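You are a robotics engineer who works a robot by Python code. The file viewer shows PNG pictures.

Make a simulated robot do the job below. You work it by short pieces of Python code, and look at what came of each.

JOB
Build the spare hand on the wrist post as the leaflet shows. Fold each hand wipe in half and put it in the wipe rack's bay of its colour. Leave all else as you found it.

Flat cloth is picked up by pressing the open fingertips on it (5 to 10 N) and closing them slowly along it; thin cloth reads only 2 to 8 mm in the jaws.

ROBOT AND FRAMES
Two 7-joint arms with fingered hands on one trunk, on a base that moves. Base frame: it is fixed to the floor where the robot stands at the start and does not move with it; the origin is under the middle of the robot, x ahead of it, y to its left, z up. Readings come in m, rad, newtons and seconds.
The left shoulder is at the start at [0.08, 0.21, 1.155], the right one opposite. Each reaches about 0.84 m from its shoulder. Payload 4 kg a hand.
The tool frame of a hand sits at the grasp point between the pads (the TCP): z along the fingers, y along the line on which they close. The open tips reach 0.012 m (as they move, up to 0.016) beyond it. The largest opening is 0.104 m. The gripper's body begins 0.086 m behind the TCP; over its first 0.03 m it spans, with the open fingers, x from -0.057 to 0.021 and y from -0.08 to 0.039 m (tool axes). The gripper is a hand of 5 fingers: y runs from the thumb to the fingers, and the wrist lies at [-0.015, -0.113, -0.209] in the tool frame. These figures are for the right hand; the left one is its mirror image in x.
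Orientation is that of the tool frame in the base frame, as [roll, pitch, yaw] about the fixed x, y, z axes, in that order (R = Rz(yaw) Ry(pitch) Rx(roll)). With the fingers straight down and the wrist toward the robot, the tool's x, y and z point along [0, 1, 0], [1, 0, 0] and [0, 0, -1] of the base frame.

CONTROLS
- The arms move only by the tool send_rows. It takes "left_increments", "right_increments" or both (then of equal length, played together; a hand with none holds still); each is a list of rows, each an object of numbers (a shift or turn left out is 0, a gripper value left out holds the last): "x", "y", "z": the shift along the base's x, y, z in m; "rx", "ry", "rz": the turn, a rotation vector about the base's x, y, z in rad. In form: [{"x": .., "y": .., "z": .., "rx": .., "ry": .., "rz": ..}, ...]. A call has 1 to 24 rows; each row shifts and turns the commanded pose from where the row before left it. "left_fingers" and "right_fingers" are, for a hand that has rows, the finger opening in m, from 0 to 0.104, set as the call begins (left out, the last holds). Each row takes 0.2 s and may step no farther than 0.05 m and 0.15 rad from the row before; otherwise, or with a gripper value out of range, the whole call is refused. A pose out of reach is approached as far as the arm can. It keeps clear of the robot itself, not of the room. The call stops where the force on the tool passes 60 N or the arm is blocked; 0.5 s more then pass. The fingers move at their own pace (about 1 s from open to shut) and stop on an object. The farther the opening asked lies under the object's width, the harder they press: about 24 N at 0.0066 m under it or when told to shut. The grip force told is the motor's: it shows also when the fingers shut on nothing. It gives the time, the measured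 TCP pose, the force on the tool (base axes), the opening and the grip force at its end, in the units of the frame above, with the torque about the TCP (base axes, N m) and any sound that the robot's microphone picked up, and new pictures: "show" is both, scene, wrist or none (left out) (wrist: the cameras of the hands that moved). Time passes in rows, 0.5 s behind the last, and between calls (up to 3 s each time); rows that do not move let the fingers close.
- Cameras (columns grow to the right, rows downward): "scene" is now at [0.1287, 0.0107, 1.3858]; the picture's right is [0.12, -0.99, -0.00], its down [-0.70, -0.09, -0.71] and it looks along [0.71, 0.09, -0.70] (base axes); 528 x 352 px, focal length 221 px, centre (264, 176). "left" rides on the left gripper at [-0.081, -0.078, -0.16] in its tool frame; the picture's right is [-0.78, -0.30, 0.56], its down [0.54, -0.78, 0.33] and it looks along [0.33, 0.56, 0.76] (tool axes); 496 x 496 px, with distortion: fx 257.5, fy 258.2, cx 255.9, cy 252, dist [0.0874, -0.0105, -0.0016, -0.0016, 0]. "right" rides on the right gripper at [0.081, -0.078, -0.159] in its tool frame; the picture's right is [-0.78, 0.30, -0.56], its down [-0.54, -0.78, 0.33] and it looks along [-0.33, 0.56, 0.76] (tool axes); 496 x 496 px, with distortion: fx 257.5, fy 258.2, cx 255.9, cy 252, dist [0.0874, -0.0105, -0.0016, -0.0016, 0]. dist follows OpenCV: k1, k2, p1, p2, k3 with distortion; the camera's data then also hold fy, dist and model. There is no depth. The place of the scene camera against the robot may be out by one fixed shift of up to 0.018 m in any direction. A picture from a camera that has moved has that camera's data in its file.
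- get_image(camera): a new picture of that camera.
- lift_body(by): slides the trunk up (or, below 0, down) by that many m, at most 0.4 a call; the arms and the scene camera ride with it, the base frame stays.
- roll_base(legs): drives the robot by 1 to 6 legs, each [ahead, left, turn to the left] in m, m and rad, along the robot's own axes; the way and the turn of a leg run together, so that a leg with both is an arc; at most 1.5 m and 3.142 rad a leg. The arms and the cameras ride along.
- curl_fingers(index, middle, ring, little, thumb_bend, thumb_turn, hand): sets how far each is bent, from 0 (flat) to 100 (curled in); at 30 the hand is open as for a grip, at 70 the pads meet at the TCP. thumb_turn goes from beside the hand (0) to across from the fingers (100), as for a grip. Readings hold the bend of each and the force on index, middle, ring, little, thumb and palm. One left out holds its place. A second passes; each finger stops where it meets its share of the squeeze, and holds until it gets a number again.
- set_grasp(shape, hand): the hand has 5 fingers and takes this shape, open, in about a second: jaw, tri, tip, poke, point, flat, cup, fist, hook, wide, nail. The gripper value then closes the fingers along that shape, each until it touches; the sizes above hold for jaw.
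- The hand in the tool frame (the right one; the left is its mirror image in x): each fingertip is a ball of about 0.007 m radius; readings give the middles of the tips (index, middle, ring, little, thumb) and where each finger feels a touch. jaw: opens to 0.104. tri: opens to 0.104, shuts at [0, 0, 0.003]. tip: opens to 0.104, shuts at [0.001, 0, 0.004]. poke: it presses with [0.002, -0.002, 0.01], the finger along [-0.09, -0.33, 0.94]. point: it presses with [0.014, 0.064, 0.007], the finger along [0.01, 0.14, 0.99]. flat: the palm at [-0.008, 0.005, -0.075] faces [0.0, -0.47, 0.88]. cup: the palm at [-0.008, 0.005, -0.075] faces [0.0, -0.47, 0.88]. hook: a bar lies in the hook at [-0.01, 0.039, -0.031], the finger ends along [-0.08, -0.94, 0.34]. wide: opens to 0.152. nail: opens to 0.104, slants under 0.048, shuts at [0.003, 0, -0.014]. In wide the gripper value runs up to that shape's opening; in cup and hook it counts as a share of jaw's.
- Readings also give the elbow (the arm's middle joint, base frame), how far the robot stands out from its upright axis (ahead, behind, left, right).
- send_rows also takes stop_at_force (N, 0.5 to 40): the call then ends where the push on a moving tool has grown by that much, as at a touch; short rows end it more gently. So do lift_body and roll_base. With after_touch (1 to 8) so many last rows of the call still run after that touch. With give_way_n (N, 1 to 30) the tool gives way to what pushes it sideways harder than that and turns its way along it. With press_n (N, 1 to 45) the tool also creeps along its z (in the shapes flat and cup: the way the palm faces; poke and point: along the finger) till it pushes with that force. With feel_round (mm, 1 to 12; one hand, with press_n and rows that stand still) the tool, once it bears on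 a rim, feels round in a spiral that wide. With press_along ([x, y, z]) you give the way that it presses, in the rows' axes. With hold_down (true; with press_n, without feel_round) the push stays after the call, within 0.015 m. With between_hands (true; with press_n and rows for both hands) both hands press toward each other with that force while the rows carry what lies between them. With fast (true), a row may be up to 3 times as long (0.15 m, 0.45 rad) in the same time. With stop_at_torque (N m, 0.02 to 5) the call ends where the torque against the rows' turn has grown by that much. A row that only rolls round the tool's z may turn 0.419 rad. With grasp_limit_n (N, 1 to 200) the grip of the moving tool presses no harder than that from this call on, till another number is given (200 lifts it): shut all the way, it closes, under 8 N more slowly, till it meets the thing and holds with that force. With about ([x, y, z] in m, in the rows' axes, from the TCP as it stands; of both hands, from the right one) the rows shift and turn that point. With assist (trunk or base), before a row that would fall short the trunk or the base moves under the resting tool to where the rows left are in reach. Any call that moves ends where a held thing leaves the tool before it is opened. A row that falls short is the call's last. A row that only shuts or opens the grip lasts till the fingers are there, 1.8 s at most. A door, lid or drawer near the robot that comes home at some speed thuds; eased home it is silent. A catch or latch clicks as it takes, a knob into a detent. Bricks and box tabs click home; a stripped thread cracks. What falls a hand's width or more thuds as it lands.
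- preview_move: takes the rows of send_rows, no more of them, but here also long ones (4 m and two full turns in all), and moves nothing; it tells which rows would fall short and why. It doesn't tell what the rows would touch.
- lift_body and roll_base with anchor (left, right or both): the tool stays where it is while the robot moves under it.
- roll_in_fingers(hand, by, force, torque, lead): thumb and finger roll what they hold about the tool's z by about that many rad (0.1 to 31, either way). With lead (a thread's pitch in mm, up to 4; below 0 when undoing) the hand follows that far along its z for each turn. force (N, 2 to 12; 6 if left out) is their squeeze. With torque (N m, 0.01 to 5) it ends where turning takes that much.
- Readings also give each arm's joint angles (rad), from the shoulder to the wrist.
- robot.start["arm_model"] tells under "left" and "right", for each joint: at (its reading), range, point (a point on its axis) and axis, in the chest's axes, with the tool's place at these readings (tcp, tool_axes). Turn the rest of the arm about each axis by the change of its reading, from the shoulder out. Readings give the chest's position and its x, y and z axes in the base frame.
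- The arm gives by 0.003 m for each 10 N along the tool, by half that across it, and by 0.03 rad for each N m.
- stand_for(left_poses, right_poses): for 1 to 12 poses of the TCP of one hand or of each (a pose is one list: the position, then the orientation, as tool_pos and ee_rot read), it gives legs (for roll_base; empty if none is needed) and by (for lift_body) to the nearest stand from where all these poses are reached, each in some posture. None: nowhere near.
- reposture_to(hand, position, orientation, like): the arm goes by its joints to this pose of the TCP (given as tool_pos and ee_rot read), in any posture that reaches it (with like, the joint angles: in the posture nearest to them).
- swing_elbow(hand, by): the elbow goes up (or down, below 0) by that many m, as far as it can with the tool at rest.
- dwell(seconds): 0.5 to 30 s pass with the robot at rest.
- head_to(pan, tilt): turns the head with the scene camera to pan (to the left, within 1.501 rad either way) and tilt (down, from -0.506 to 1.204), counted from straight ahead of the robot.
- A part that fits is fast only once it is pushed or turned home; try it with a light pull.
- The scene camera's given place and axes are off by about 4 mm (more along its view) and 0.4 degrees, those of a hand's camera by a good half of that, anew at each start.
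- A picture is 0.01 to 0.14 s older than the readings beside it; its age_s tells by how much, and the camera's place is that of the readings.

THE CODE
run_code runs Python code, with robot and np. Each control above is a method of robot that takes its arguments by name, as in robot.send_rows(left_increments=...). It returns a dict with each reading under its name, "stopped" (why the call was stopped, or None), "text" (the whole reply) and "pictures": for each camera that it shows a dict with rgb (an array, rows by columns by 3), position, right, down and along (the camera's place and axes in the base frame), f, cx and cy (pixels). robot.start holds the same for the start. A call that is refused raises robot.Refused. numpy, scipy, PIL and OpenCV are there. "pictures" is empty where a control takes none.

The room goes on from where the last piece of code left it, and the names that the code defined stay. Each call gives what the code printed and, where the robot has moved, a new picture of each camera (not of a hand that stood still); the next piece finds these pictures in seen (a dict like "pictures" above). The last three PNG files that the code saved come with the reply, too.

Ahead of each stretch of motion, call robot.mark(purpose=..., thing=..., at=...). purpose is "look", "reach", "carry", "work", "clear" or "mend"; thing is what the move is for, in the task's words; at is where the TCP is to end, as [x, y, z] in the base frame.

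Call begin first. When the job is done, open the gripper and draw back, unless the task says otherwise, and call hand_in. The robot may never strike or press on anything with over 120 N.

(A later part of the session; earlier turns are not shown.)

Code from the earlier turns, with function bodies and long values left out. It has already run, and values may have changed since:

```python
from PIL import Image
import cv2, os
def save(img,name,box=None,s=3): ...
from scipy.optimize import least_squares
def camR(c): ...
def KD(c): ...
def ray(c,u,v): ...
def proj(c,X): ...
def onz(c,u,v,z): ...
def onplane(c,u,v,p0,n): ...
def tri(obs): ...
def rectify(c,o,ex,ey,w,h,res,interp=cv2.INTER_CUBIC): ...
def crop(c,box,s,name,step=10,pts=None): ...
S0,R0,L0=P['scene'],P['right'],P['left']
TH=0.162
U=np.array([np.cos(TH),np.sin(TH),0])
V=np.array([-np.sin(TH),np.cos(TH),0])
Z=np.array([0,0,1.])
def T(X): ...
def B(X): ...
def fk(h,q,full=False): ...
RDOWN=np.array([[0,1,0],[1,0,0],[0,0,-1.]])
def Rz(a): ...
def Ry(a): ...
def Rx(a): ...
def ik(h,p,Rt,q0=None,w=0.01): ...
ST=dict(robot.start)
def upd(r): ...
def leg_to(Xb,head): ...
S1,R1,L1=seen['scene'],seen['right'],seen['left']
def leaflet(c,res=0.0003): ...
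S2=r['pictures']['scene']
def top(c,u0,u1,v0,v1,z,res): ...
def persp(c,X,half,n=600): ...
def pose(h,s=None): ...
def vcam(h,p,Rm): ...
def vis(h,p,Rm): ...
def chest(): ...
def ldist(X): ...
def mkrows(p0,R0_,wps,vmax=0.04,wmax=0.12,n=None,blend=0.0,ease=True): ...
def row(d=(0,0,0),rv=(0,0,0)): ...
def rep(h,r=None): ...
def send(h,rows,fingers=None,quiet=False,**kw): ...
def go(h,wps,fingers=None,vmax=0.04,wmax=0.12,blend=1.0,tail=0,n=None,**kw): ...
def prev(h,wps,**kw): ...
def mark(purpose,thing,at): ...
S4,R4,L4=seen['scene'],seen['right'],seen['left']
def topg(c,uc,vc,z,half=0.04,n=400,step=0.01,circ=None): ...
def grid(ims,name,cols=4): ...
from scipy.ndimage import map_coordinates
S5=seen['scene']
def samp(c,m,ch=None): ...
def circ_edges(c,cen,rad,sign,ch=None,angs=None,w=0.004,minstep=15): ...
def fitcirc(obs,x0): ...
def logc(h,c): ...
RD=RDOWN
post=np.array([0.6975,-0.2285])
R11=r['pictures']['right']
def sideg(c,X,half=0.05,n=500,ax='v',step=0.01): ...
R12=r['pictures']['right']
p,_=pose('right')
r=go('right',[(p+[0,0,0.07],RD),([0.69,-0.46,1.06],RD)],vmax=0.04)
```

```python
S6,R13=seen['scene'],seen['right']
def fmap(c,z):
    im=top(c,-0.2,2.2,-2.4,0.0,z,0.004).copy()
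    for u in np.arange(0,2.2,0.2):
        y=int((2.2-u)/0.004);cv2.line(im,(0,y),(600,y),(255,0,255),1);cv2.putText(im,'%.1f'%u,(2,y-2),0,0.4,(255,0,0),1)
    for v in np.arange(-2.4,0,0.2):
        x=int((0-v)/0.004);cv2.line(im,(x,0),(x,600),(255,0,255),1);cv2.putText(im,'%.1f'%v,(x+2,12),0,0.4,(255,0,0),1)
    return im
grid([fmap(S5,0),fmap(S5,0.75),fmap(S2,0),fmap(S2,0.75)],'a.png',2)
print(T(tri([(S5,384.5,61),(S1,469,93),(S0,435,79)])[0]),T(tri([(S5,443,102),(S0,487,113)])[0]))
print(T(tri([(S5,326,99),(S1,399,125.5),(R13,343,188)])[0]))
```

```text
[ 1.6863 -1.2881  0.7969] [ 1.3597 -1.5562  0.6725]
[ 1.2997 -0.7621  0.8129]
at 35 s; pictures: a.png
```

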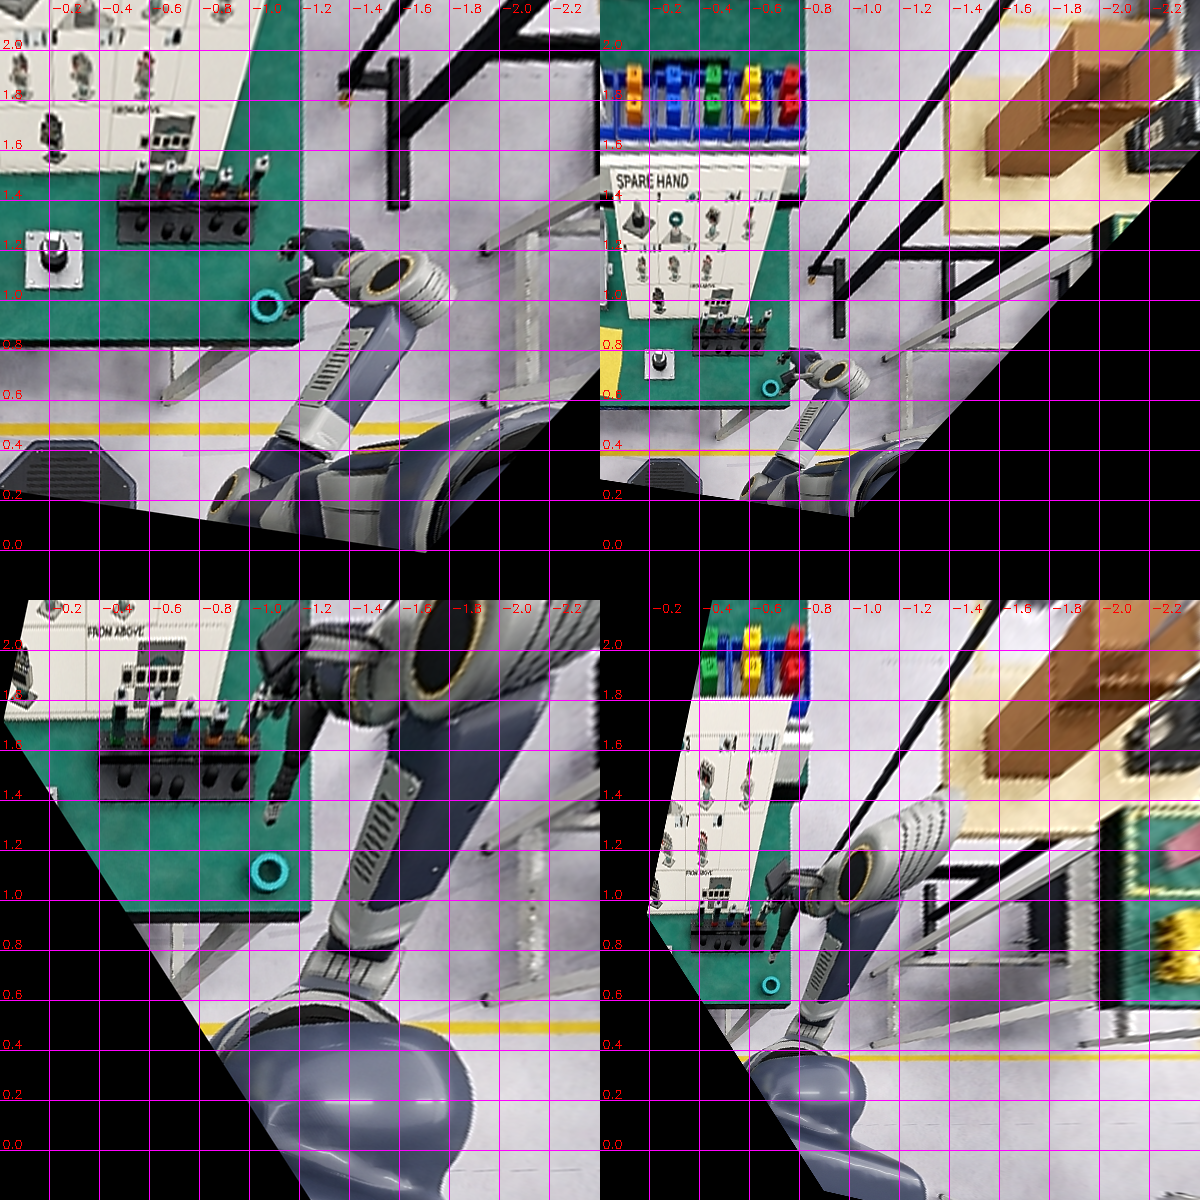

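```python
def legs_to(stands):
    x,y,h=ST['robot x, y, heading'];out=[]
    for (u,v,a) in stands:
        Xb=B([u,v,0]);head=TH+a
        D=Rz(-h)[:2,:2]@(Xb[:2]-[x,y]);th=head-h
        if abs(th)<1e-4: l=D
        else: l=np.linalg.solve(np.array([[np.sin(th),-(1-np.cos(th))],[1-np.cos(th),np.sin(th)]])/th,D)
        out.append([float(l[0]),float(l[1]),float(th)]);x,y,h=Xb[0],Xb[1],head
    return out
def base(): 
    x,y,h=ST['robot x, y, heading'];t=T([x,y,0]);return np.array([t[0],t[1],h-TH])
STAND1=base();print(STAND1)
mark('reach','palm',[1.17,-0.56,1.06])
lg=legs_to([(0.18,-0.90,0),(0.96,-1.08,np.pi/2)]);print(lg)
r=upd(robot.roll_base(legs=lg));rep('right',r);print(base())
```

```text
[ 0.1761 -0.247   0.    ]
[[0.003939105007407372, -0.6529682586095314, 0.0], [0.4712388980384689, -0.7539822368615503, 1.5707963267948966]]
right p [ 1.1546 -0.564   1.0598] rot [0.0011 0.0036 1.5564] F [0.  0.  0.4] M [-0.03  0.   -0.02] w 0.0798 g 0.1 ff [0.0, 0.0, 0.0, 0.1, 0.1, 0.0] q [0.742, 0.553, -0.887, 1.829, 0.295, -1.524, 0.3]
  >> cut short: leg 2
[ 0.939  -1.0799  1.558 ]
at 43 s; pictures: scene, right, left
```

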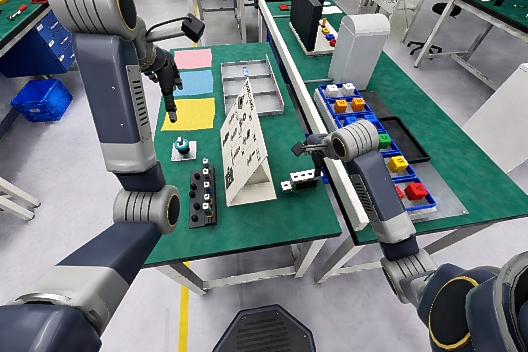

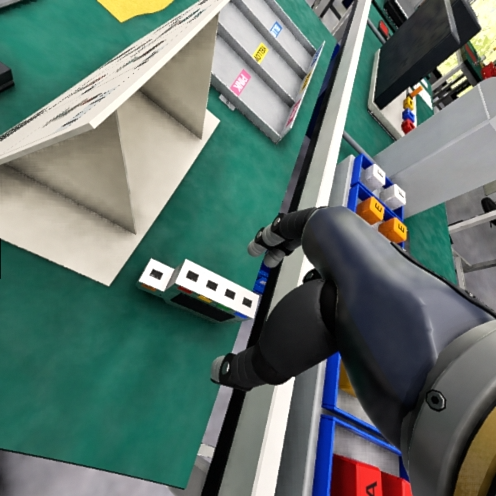

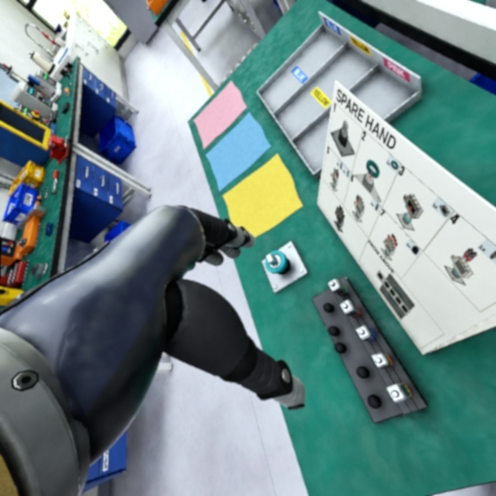

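```python
print(r['stopped']);print('\n'.join(r['text'].split('\n')[-12:]))
S7,R14,L5=seen['scene'],seen['right'],seen['left']
crop(R14,(125,245,275,335),9,'a.png')
crop(S7,(265,155,335,205),14,'b.png')
crop(S7,(0,0,528,352),3,'c.png',0)
```

```text
None
right_bend: [40.0, 40.0, 95.0, 96.0, 39.0, 99.0]
right_finger forces: [0.0, 0.0, 0.0, 0.1, 0.1, 0.0]
right_fingertips: [[0.0092, 0.0459, 0.0039], [-0.0094, 0.0465, 0.0041], [-0.0248, -0.0068, -0.0556], [-0.0349, -0.0075, -0.0618], [0.0008, -0.0484, 0.003]]
right_joint angles: [0.742, 0.553, -0.887, 1.829, 0.295, -1.524, 0.3]
right_elbow: [1.3885, -0.6917, 1.0944]
trunk travel left (down, up): [-0.731, 0.109]
robot x, y, heading: [1.1009, -0.9143, 1.72]
stands out: [0.654, 0.27, 0.283, 0.386]
chest position: [1.0976, -0.9116, 1.3547]
chest axes: [[-0.1484, 0.9889, -0.0025], [-0.9889, -0.1484, -0.0002], [-0.0006, 0.0025, 1.0]]
head pan, tilt: [-0.148, 0.948]
cut short: leg 2
at 43 s; pictures: a.png, b.png, c.png
```

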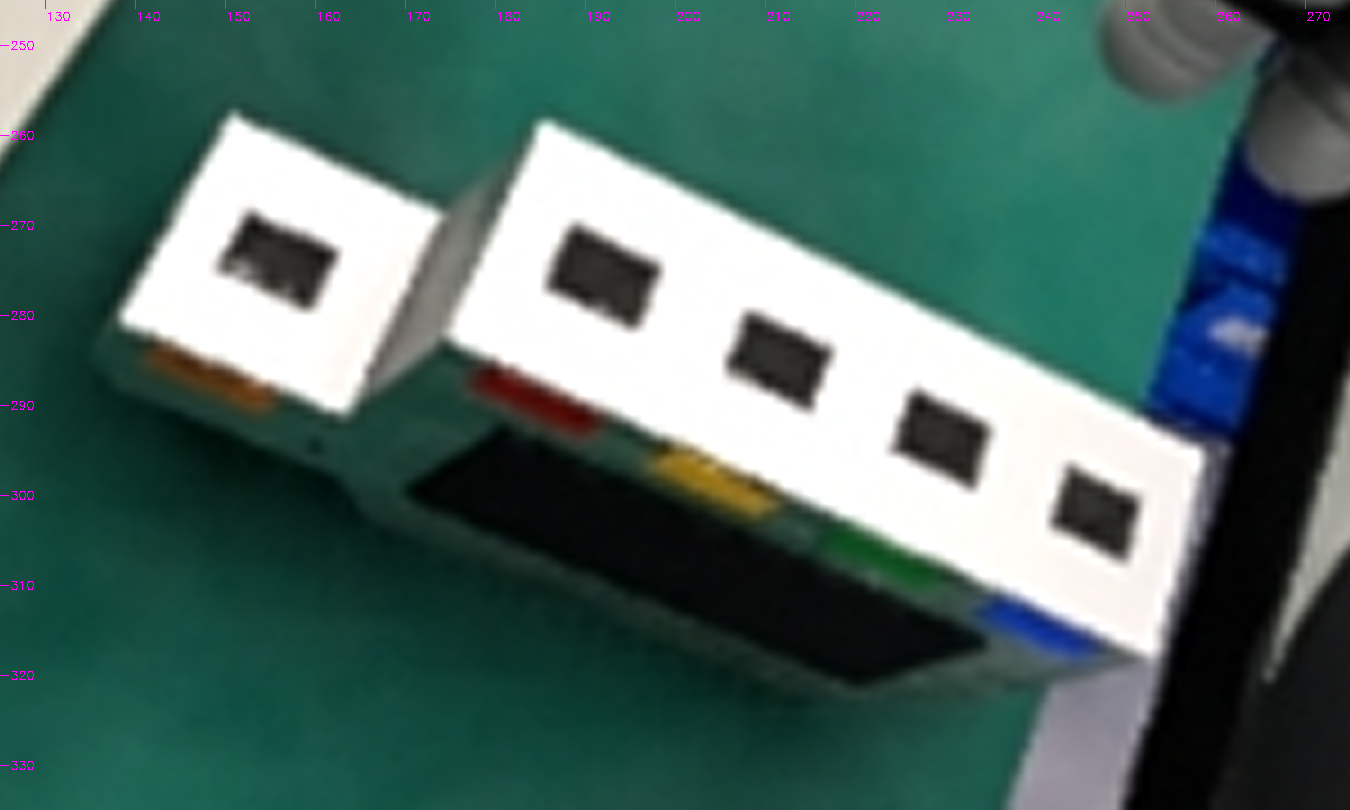

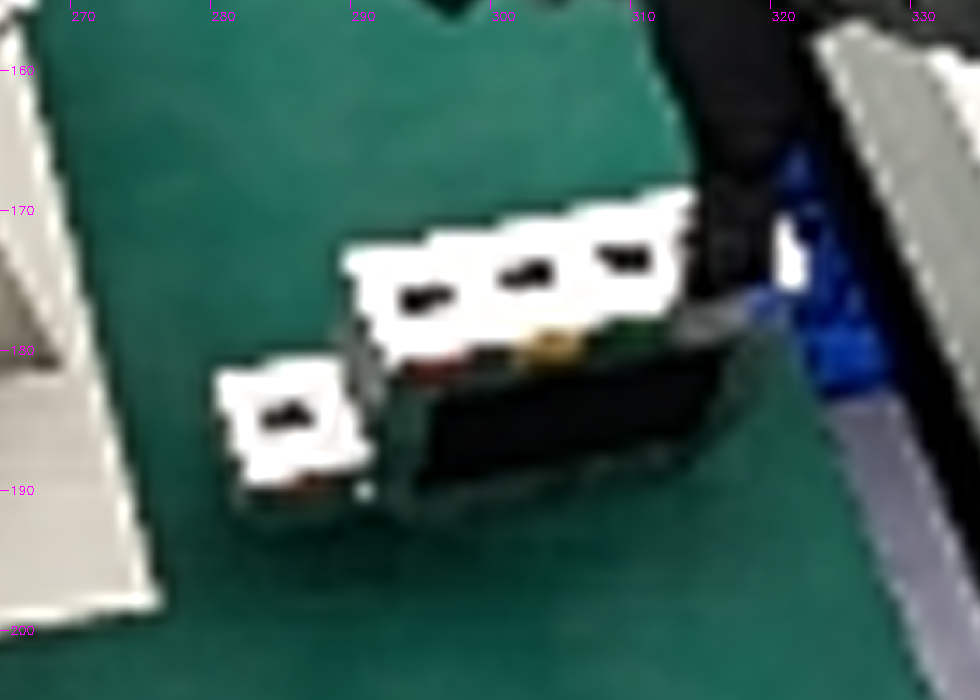

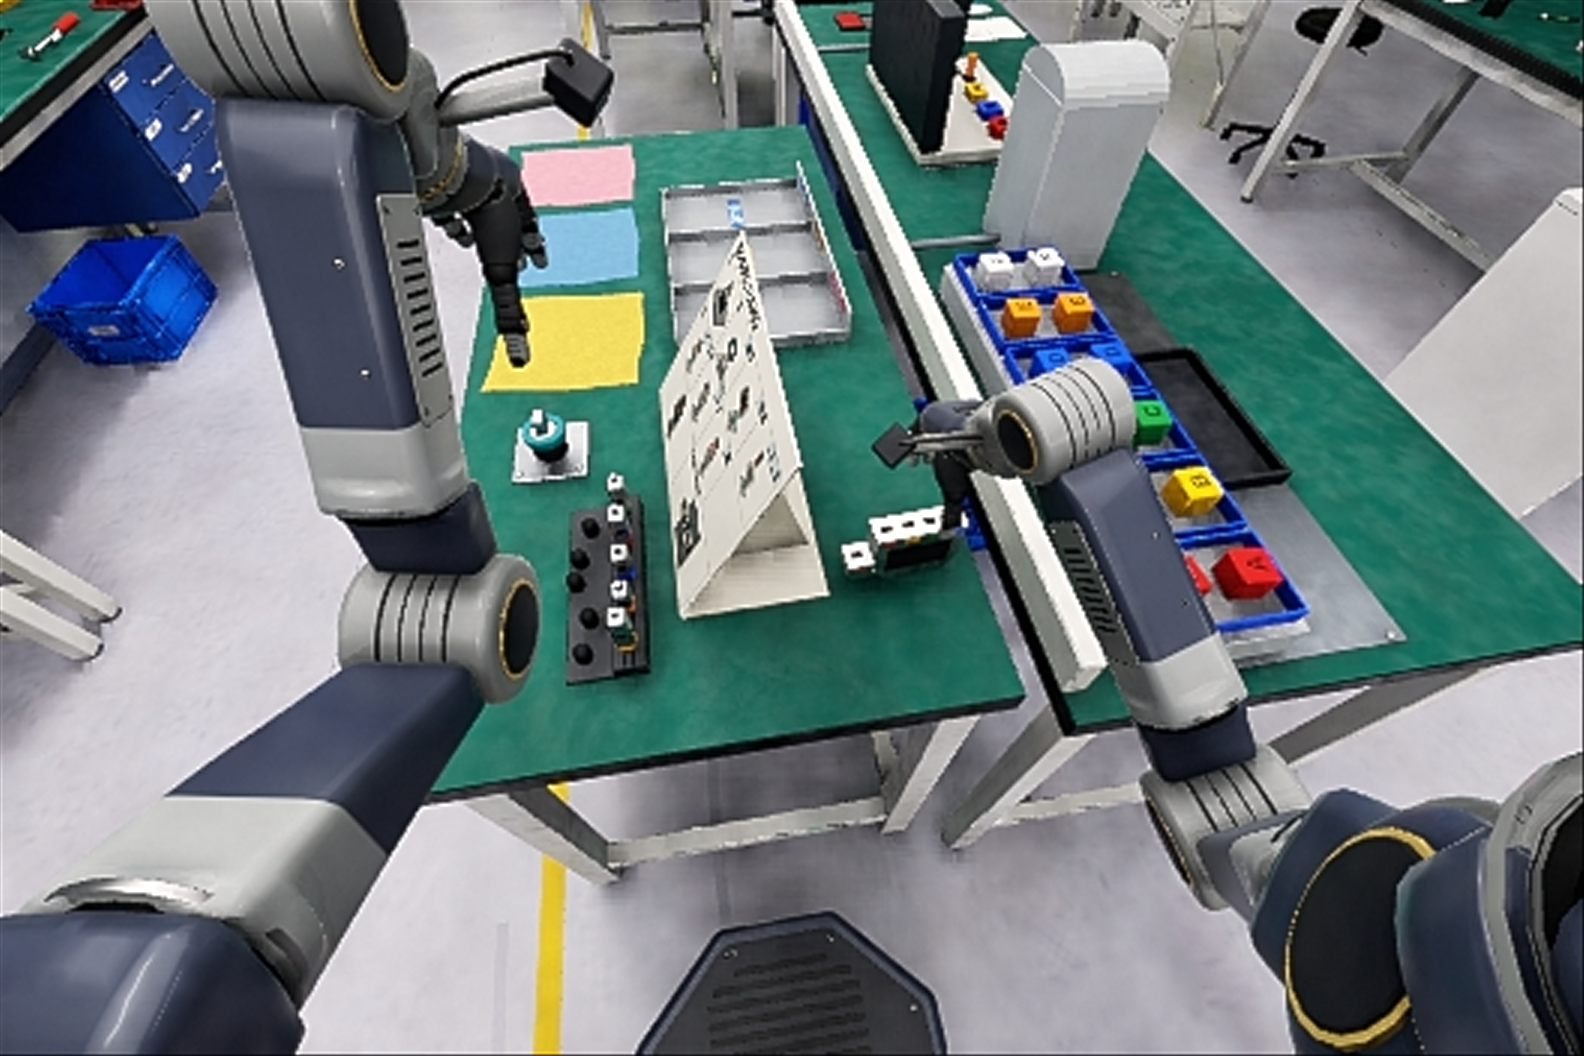

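```python
sockR=dict(red=(192,275.5),yellow=(211.5,285),green=(229.5,294),blue=(246.5,302),orange=(156,274))
sockS=dict(red=(295.5,176.2),yellow=(302.5,174.6),green=(309.6,173.4),orange=(285.5,184.6))
for k in sockS:
    X,e=tri([(R14,*sockR[k]),(S7,*sockS[k])]);print(k,T(X),e)
X,e=tri([(R14,*sockR['blue']),(L4,419.5,60)]);print('blue',T(X),e)
X,e=tri([(R14,258.7,295.3),(L4,423,50)]);print('c',T(X),e)
for z in(0.895,0.905,0.915):
    print(z,[T(onz(R14,*sockR[k],z))[:2] for k in sockR])
    print('   ',[T(onz(R14,*c,z))[:2] for c in[(185,258),(258.7,295.3),(253,318),(174.7,282.3)]])
print('leaflet base corner',T(onz(R14,110,286,0.832)),T(onz(S7,276.3,198,0.832)))
print('table corner',T(onz(R14,187,488,0.83)),T(onz(S7,342,232,0.83)))
print('post L5',T(onz(L5,272,260,0.908)))
```

```text
red [ 1.1511 -0.4864  0.865 ] [array([1.2, 1.2]), array([-0.6, -0.1])]
yellow [ 1.1828 -0.4829  0.8633] [array([0.3, 0.1]), array([-0.1,  0. ])]
green [ 1.2136 -0.4819  0.8643] [array([-0.8, -0.2]), array([ 0.3, -0.1])]
orange [ 1.1095 -0.5005  0.8377] [array([1.2, 1.9]), array([-0.8, -0.3])]
blue [ 1.2222 -0.5029  0.9163] [array([-0.1,  0. ]), array([-0.1, -0. ])]
c [ 1.2161 -0.5029  0.9448] [array([-4.6,  0.4]), array([-2.5, -1.4])]
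0.895 [array([ 1.1424, -0.4989]), array([ 1.1727, -0.497 ]), array([ 1.2028, -0.4954]), array([ 1.2328, -0.493 ]), array([ 1.1018, -0.5203])]
    [array([ 1.1232, -0.4817]), array([ 1.249 , -0.4731]), array([ 1.2514, -0.5098]), array([ 1.1266, -0.5185])]
0.905 [array([ 1.1403, -0.5033]), array([ 1.1697, -0.5015]), array([ 1.1989, -0.4999]), array([ 1.2279, -0.4976]), array([ 1.101, -0.524])]
    [array([ 1.1217, -0.4866]), array([ 1.2437, -0.4783]), array([ 1.2459, -0.5138]), array([ 1.125 , -0.5223])]
0.915 [array([ 1.1382, -0.5077]), array([ 1.1667, -0.5059]), array([ 1.1949, -0.5044]), array([ 1.2231, -0.5021]), array([ 1.1001, -0.5278])]
    [array([ 1.1201, -0.4916]), array([ 1.2383, -0.4835]), array([ 1.2405, -0.5179]), array([ 1.1234, -0.5261])]
leaflet base corner [ 1.066  -0.5398  0.832 ] [ 1.0653 -0.5532  0.832 ]
table corner [ 1.2694 -0.7074  0.83  ] [ 1.2659 -0.7227  0.83  ]
post L5 [ 0.7033 -0.242   0.908 ]
at 43 s; pictures: none, as the robot has not moved
```

```python
RP=Rz(np.pi/2+0.068)@RDOWN
mark('reach','palm',[1.181,-0.504,0.90])
r=go('right',[([1.181,-0.504,0.985],RP),([1.181,-0.504,0.945],RP)],fingers=0.07,vmax=0.03,tail=1,show='wrist')
R15=r['pictures']['right'];logc('right',R15)
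crop(R15,(130,235,300,375),8,'a.png')
grid([topg(c,1.17,-0.505,z,0.09,520) for z in(0.916,0.88) for c in(R14,R15)],'b.png',2)
```

```text
right p [ 1.1809 -0.505   0.944 ] rot [ 0.0005 -0.002   1.6354] F [ 0.1  0.3 -0.4] M [0.01 0.01 0.02] w 0.0698 g 0.1 ff [0.1, 0.0, 0.0, 0.0, 0.0, 0.0] q [0.719, 0.522, -0.874, 1.389, 0.349, -1.08, 0.08]
  >> right joints allow a turn about the tool's z of: [2.269, -1.745]
cam in tool [ 0.0793 -0.0791 -0.1617] [-0.0005  0.0016 -0.0012]
at 45 s; pictures: scene, right, a.png, b.png
```

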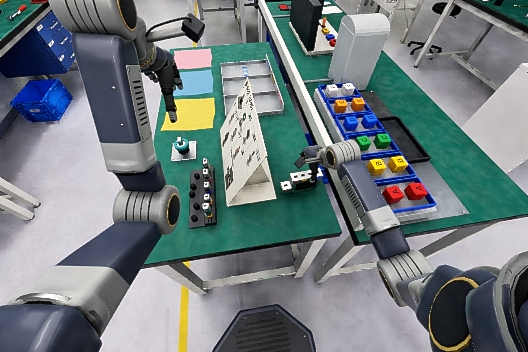

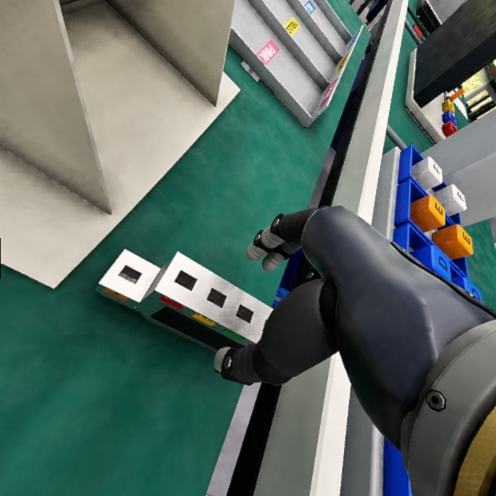

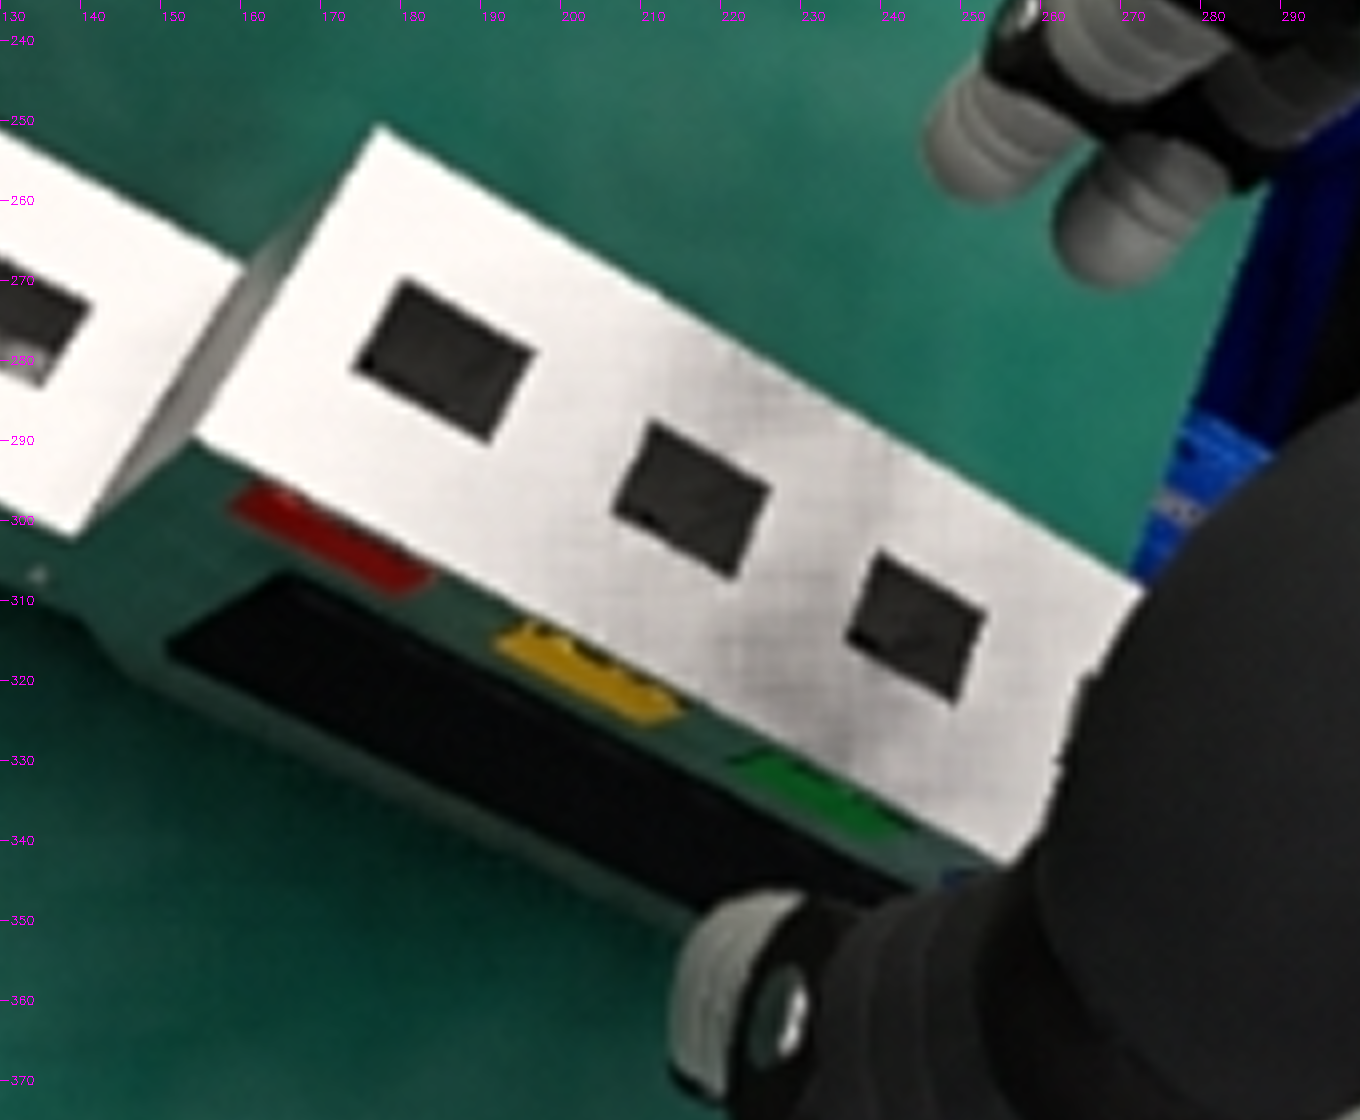

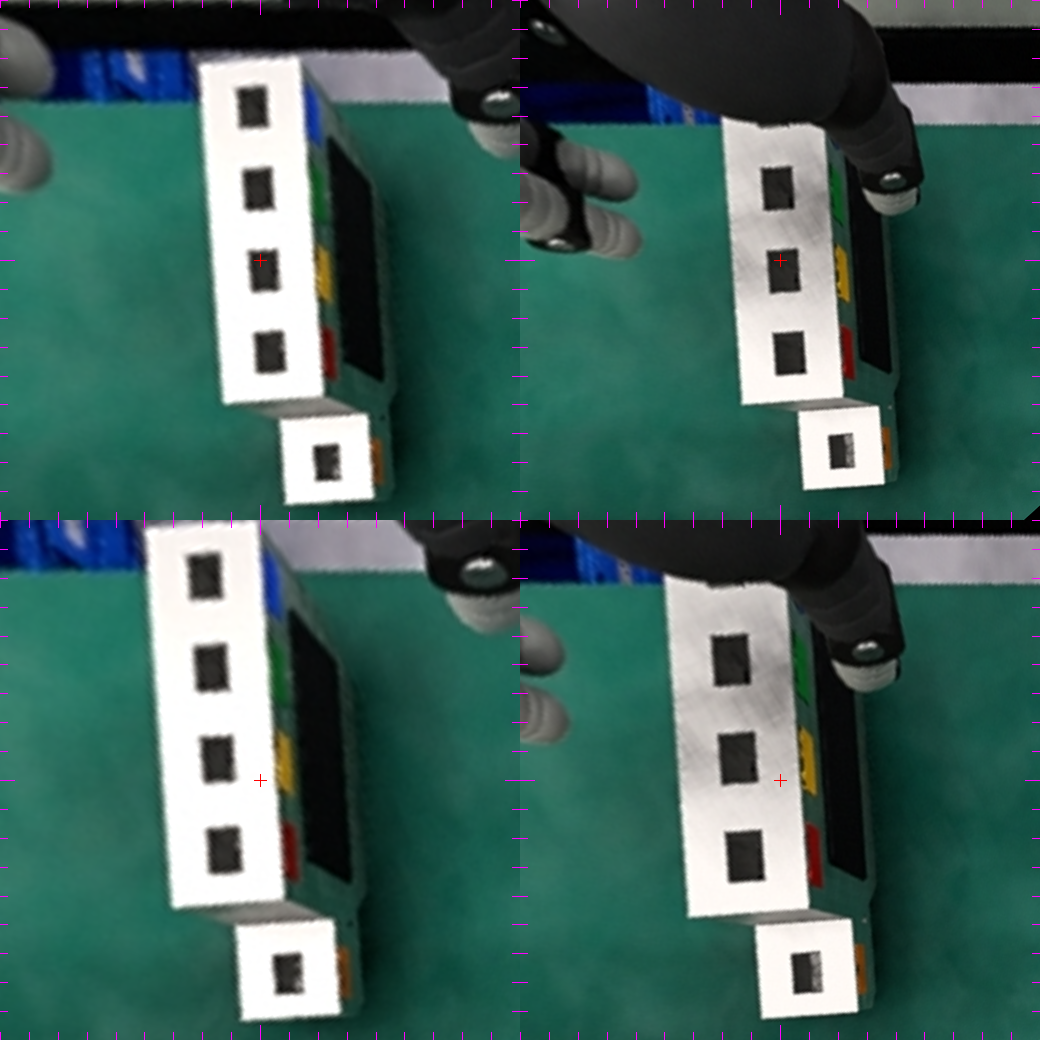

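```python
p,Rm=pose('right')
r=go('right',[([1.1817,-0.5038,0.901],RP)],vmax=0.014,blend=0,stop_at_force=None) if False else go('right',[([1.1817,-0.5038,0.901],RP)],vmax=0.014,blend=0)
r=send('right',[row()]*5,fingers=0.0,grasp_limit_n=24,show='wrist')
R16=r['pictures']['right'];logc('right',R16);print(ST['right_fingertips'])
crop(R16,(110,215,310,385),6,'a.png')
```

```text
right p [ 1.1822 -0.5022  0.9025] rot [ 0.0005 -0.002   1.6364] F [-0.4 -0.2 -0.3] M [-0.03  0.02 -0.02] w 0.0698 g 0.1 ff [0.0, 0.0, 0.1, 0.0, 0.0, 0.0] q [0.716, 0.499, -0.904, 1.272, 0.344, -0.948, 0.068]
  >> right joints allow a turn about the tool's z of: [2.094, -1.571]
right p [ 1.1811 -0.502   0.9014] rot [ 0.0005 -0.002   1.6354] F [-0.7 -1.1 -0.1] M [-0.01  0.01  0.02] w 0.0253 g 24.2 ff [11.8, 10.7, 0.1, 0.0, 22.8, 0.1] q [0.716, 0.499, -0.904, 1.271, 0.344, -0.946, 0.068]
  >> right_touch: [[0.0076, 0.0136, 0.0041], [-0.0089, 0.0152, 0.004], -, -, [0.0007, -0.0201, 0.003]]
  >> right joints allow a turn about the tool's z of: [2.094, -1.571]
cam in tool [ 0.0793 -0.0806 -0.1605] [0.0004 0.0024 0.0006]
[[0.0078, 0.0183, 0.0039], [-0.0087, 0.0196, 0.0039], [-0.0236, -0.0074, -0.0627], [-0.0353, -0.0089, -0.069], [-0.0001, -0.0235, 0.0029]]
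at 49 s; pictures: scene, right, a.png
```

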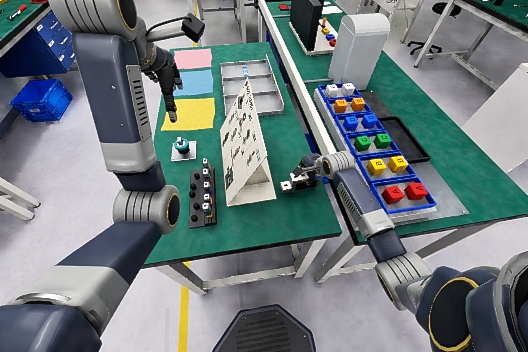

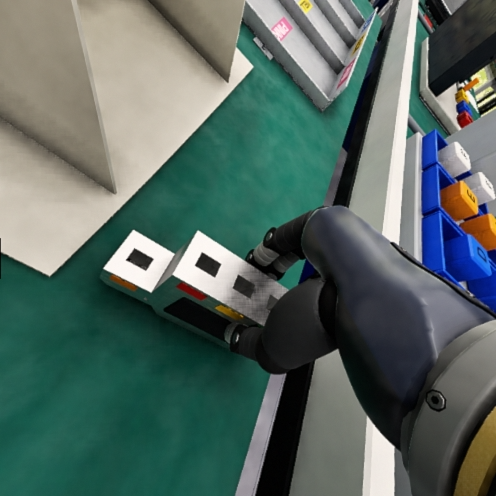

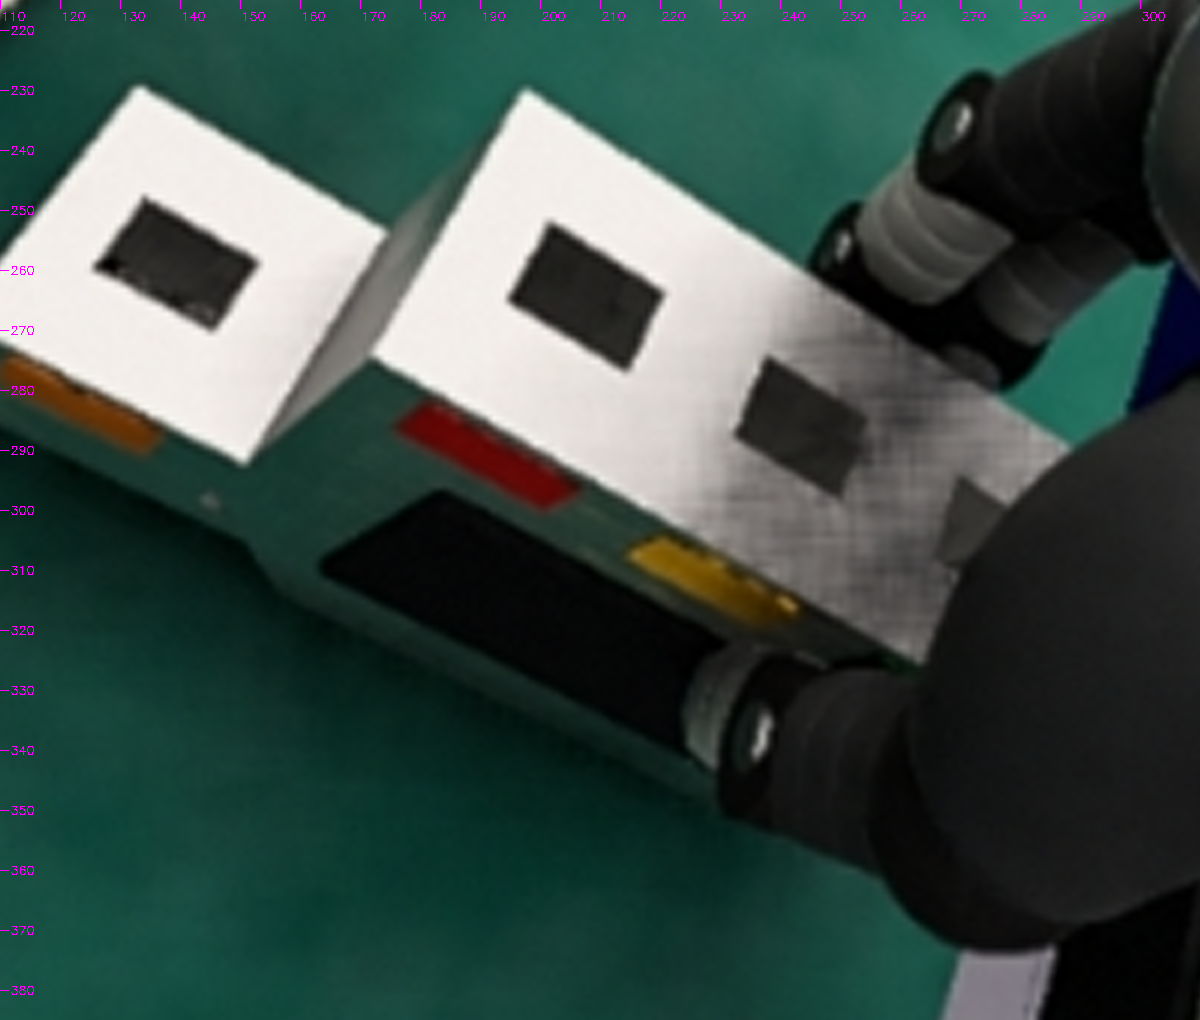

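```python
mark('carry','palm',[post[0],post[1],0.96])
p,Rm=pose('right')
r=go('right',[(p+[0,0,0.06],RP),([1.165,-0.56,1.07],Rz(base()[2])@RDOWN)],vmax=0.03,tail=2,show='wrist')
R17=r['pictures']['right'];logc('right',R17);print(ST['right_fingertips'])
crop(R17,(95,215,310,385),6,'a.png')
```

```text
right p [ 1.1675 -0.5609  1.0696] rot [0.0011 0.002  1.5654] F [ 0.5  0.3 -2.8] M [-0.03 -0.04  0.03] w 0.0244 g 24.0 ff [11.2, 11.0, 0.0, 0.1, 22.3, 0.1] q [0.749, 0.581, -0.852, 1.824, 0.333, -1.543, 0.262]
  >> right_touch: [[0.0077, 0.0145, 0.0038], [-0.0091, 0.0148, 0.0041], -, -, [0.0014, -0.0198, 0.0026]]
  >> right joints allow a turn about the tool's z of: [1.047, -3.316]
cam in tool [ 0.0798 -0.0789 -0.1595] [ 0.0028  0.0004 -0.0007]
[[0.0078, 0.0183, 0.0039], [-0.0087, 0.0196, 0.0039], [-0.0254, -0.0047, -0.0652], [-0.0365, -0.0059, -0.0705], [-0.0001, -0.0235, 0.0029]]
at 51 s; pictures: scene, right, a.png
```

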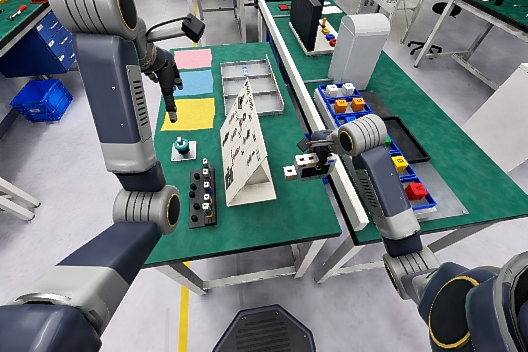

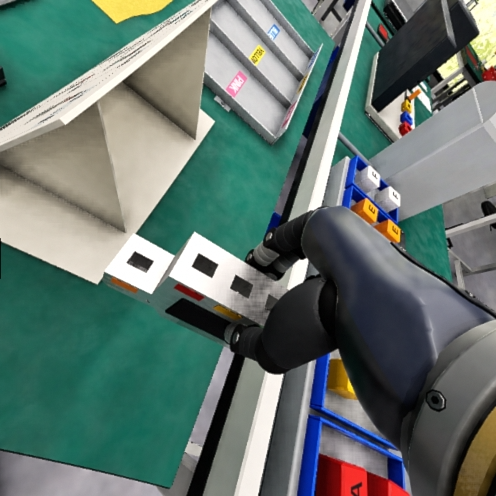

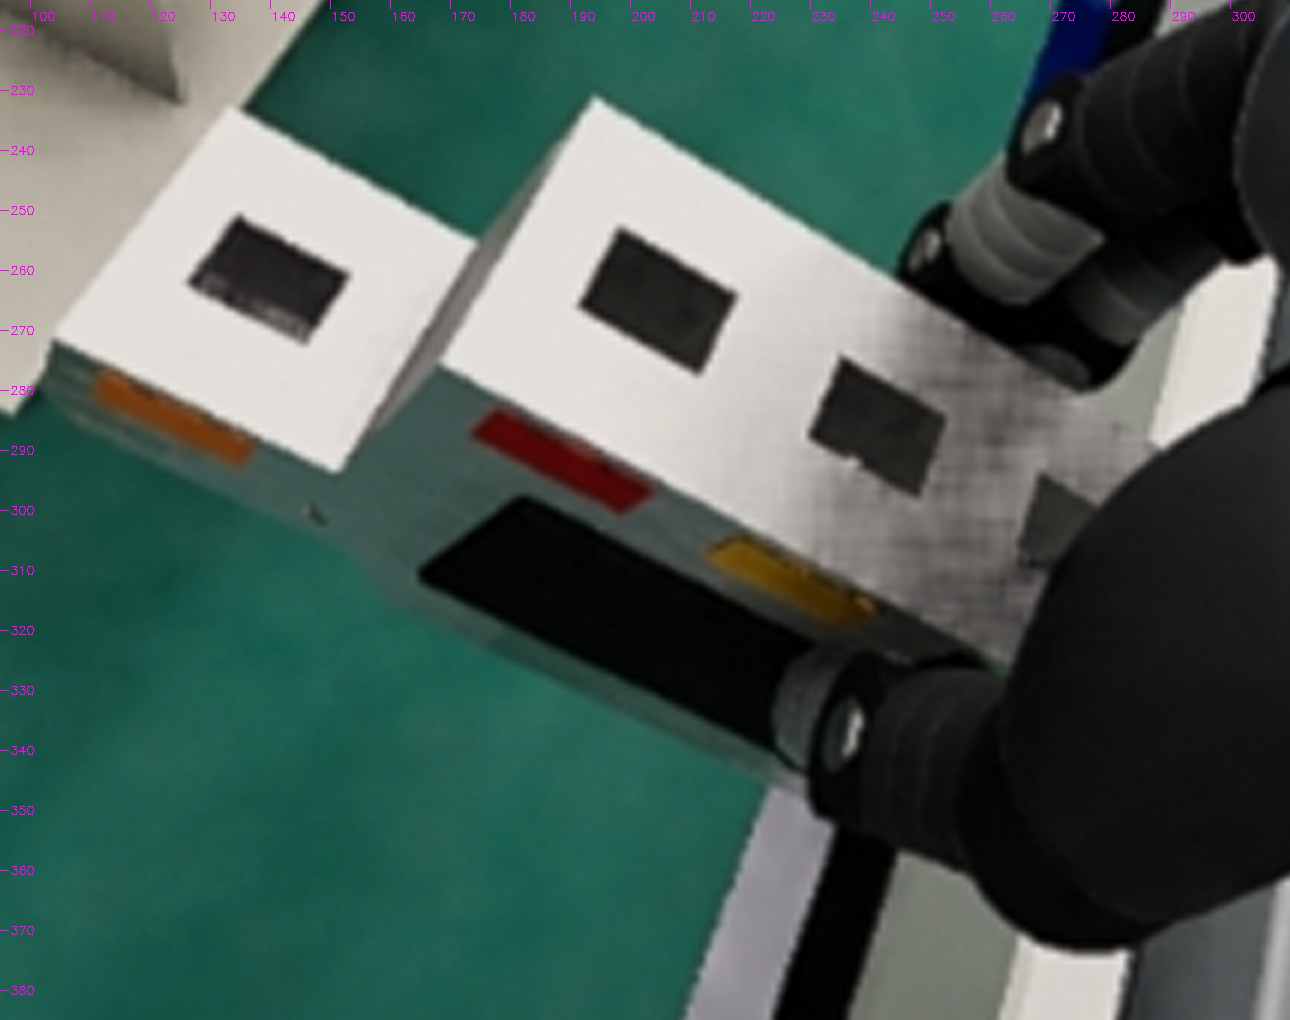

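```python
lg=legs_to([(0.18,-0.92,0),(0.176,-0.247,0)]);print(lg)
r=upd(robot.roll_base(legs=lg));rep('right',r);print(base())
```

```text
[[-0.47424018489012854, 0.717501524904504, -1.558], [-0.00400000000000001, 0.6729999999999999, 0.0]]
right p [ 0.679  -0.4632  1.0676] rot [0.002  0.0016 0.0352] F [-0.2 -0.4 -3.3] M [0.   0.03 0.  ] w 0.0247 g 23.6 ff [11.3, 11.0, 0.1, 0.0, 22.3, 0.0] q [0.745, 0.583, -0.852, 1.822, 0.335, -1.541, 0.262]
  >> right_touch: [[0.0085, 0.0139, 0.0037], [-0.0089, 0.0151, 0.0042], -, -, [0.0005, -0.0197, 0.0032]]
  >> cut short: leg 1
[ 0.1532 -0.2525  0.024 ]
at 60 s; pictures: scene, right, left
```

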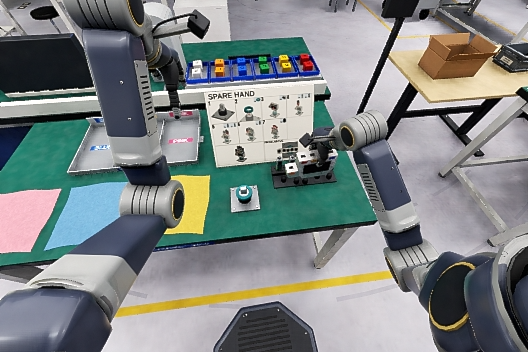

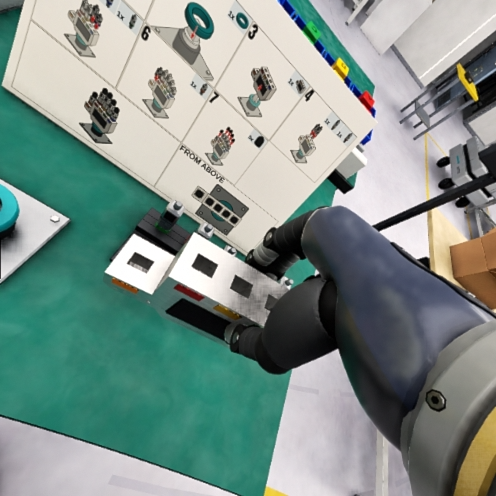

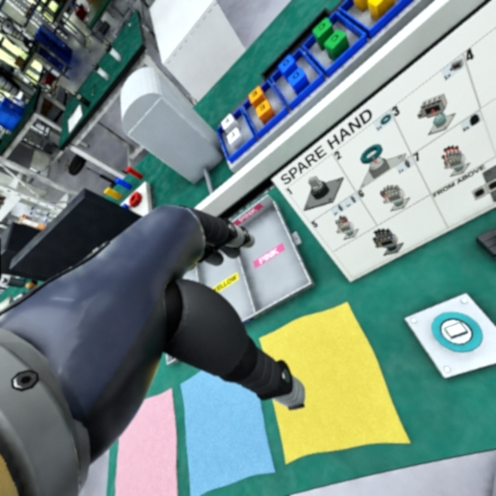

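```python
S8,R18,L6=seen['scene'],seen['right'],seen['left']
from scipy.ndimage import gaussian_filter1d
def seg_pts(a,b,step=0.0012,trim=0.001):
    a=np.array(a,float);b=np.array(b,float);L=np.linalg.norm(b-a);n=max(2,int((L-2*trim)/step)+1)
    t=np.linspace(trim/L,1-trim/L,n);return a+t[:,None]*(b-a),np.tile((b-a)/L,(n,1))
def rect(a0,a1,b0,b1,z): 
    P=[(a0,b0,z),(a1,b0,z),(a1,b1,z),(a0,b1,z)];return [(P[i],P[(i+1)%4]) for i in range(4)]
def rectv(a0,a1,z0,z1,b):
    P=[(a0,b,z0),(a1,b,z0),(a1,b,z1),(a0,b,z1)];return [(P[i],P[(i+1)%4]) for i in range(4)]
def lin(c):
    if '_g' not in c or c.get('_id')!=id(c['rgb']): c['_g']=c['rgb'].astype(float);c['_id']=id(c['rgb'])
    return c['_g']
def find_edges(c,X,D,w=3.0,thr=8,mask=None):
    m=proj(c,B(X));m2=proj(c,B(X+D*1e-4));t=m2-m;t/=np.linalg.norm(t,axis=1,keepdims=True)+1e-12;nr=np.stack([-t[:,1],t[:,0]],1)
    s=np.arange(-w-1.5,w+1.51,0.1);g=lin(c)
    prof=0
    for k in(-0.6,0,0.6):
        M=m[:,None,:]+s[None,:,None]*nr[:,None,:]+k*t[:,None,:]
        prof=prof+np.stack([map_coordinates(g[...,ch],[M[...,1],M[...,0]],order=1,mode='nearest') for ch in range(3)],-1)/3
    d=np.linalg.norm(gaussian_filter1d(prof,5,axis=1,order=1),axis=-1)*10/np.sqrt(3)
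    dd=d[:,15:-15];i=dd.argmax(1);v=dd.max(1)
    ok=(v>thr)&(i>0)&(i<dd.shape[1]-1)&(m[:,0]>3)&(m[:,1]>3)&(m[:,0]<g.shape[1]-4)&(m[:,1]<g.shape[0]-4)
    if mask is not None:
        mi=np.clip(m.astype(int),0,495);ok&=mask[mi[:,1],mi[:,0]]==0
    return m+s[15:-15][i][:,None]*nr,nr,ok
def samples(segs,counts=None):
    Xs=[];Ds=[];cn=[]
    for k,(a,b) in enumerate(segs):
        a=np.array(a,float);b=np.array(b,float);L=np.linalg.norm(b-a)
        n=counts[k] if counts else max(1,int((L-0.002)/0.0012)+1);cn.append(n)
        t=np.linspace(min(0.001/L,0.5),max(1-0.001/L,0.5),n);Xs.append(a+t[:,None]*(b-a));Ds.append(np.tile((b-a)/L,(n,1)))
    return np.vstack(Xs),np.vstack(Ds),cn
def efit(model,x0,cams,free=None,ws=(4,2.5,1.5,1.2),thr=8,prior=None,verbose=True):
    """model(x,i)->segments in table axes for camera i; cams=[(cam,mask)]"""
    x=np.array(x0,float);free=list(range(len(x))) if free is None else list(free)
    for w in ws:
        obs=[]
        for i,(c,mask) in enumerate(cams):
            X,D,cn=samples(model(x,i));e,nr,ok=find_edges(c,X,D,w,thr,mask);obs.append((cn,e,nr,ok))
        def f(y):
            xx=x.copy();xx[free]=y;o=[]
            for i,(c,mask) in enumerate(cams):
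                cn,e,nr,ok=obs[i];X,_,_=samples(model(xx,i),cn);o.append(((proj(c,B(X))-e)*nr).sum(1)[ok])
            if prior is not None: o.append(prior(xx))
            return np.concatenate(o)
        s=least_squares(f,x[free],loss='cauchy',f_scale=max(0.25,w/5),x_scale=0.001,max_nfev=25);x[free]=s.x
    if verbose: print('n',len(s.fun),'med',round(float(np.median(abs(s.fun))),3),'inl',round(float((abs(s.fun)<0.6).mean()),2))
    return x
def draw(c,segs,box,s,name=None):
    o=crop(c,box,s,None,0)
    for a,b in segs:
        m=proj(c,B(np.linspace(a,b,6)));m=((m-box[:2])*s*16).astype(np.int32)
        cv2.polylines(o,[m],False,(255,0,255),1,cv2.LINE_AA,4)
    if name: Image.fromarray(o).save(name)
    return o
def place(segs,t,Rm): return [(t+Rm@np.array(a),t+Rm@np.array(b)) for a,b in segs]
def polymask(*polys):
    m=np.zeros((496,496),np.uint8)
    for P_ in polys: cv2.fillPoly(m,[np.array(P_,np.int32)],1)
    return m
def palm_segs(g):
    hw,ht,pit,sa,sb,dz,ta,te,pa,pz0,pz1,pb=g
    s=rect(-hw,hw,-ht,ht,0)
    for k in(-1.5,-0.5,0.5,1.5): s+=rect(k*pit-sa,k*pit+sa,-sb,sb,0)
    s+=rect(te,-hw,-ht,ht,dz)+rect(ta-sa,ta+sa,-sb,sb,dz)
    s+=[((-pa,pb,pz1),(pa,pb,pz1)),((-pa,pb+0.001,pz0),(pa,pb+0.001,pz0)),((-pa,pb+0.001,pz0),(-pa,pb+0.001,pz1))]
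    return s
mR=polymask([(496,496),(496,300),(330,200),(280,210),(245,245),(250,275),(285,290),(262,322),(210,345),(205,385),(260,395),(340,370),(400,496)])
mRp=polymask([(496,496),(496,300),(330,200),(280,210),(245,245),(243,258),(280,283),(262,318),(222,322),(220,350),(270,380),(340,370),(400,496)])
mR14=polymask([(496,496),(496,300),(330,200),(280,210),(245,245),(250,265),(275,280),(262,335),(210,350),(205,385),(260,395),(340,370),(400,496)])
print([T(onz(R15,u,v,0.868)) for u,v in[(130,274),(139.5,302)]])
g0=[0.059,0.0175,0.0283,0.00725,0.00525,-0.046,-0.0757,-0.093,0.046,-0.02,-0.06,-0.0185]
def mdl(x,i):
    o=x[16:19] if i==1 else np.zeros(3)
    return place(palm_segs(x[4:16]),x[:3]+o,Rz(x[3]))
x0=[1.1807,-0.505,0.916,0.068]+g0+[0,0,0]
a=np.hstack([draw(R14,mdl(np.array(x0),0),(125,245,275,335),5),cv2.resize(draw(R15,mdl(np.array(x0),1),(85,235,285,355),5),(750,450))])
xs=efit(mdl,x0,[(R14,mR14),(R15,mR)],free=[0,1,3]+list(range(4,15))+[16,17,18]);print(xs)
b=np.hstack([draw(R14,mdl(xs,0),(125,245,275,335),5),cv2.resize(draw(R15,mdl(xs,1),(85,235,285,355),5),(750,450))])
Image.fromarray(np.vstack([a,b])).save('a.png')
grid([topg(L6,post[0],post[1],0.8385,0.07,500),topg(L6,post[0],post[1],0.908,0.04,500),topg(R18,post[0],post[1],0.8385,0.07,500)],'b.png',3)
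```

```text
[array([ 1.1032, -0.5102,  0.868 ]), array([ 1.123, -0.526,  0.868])]
n 1284 med 0.099 inl 1.0
[ 1.1806 -0.5053  0.916   0.0712  0.0589  0.0175  0.0284  0.0073  0.0052 -0.0463 -0.077  -0.0924  0.0425 -0.0214 -0.0699 -0.0185 -0.0005 -0.0004  0.0012]
at 60 s; pictures: a.png, b.png
```

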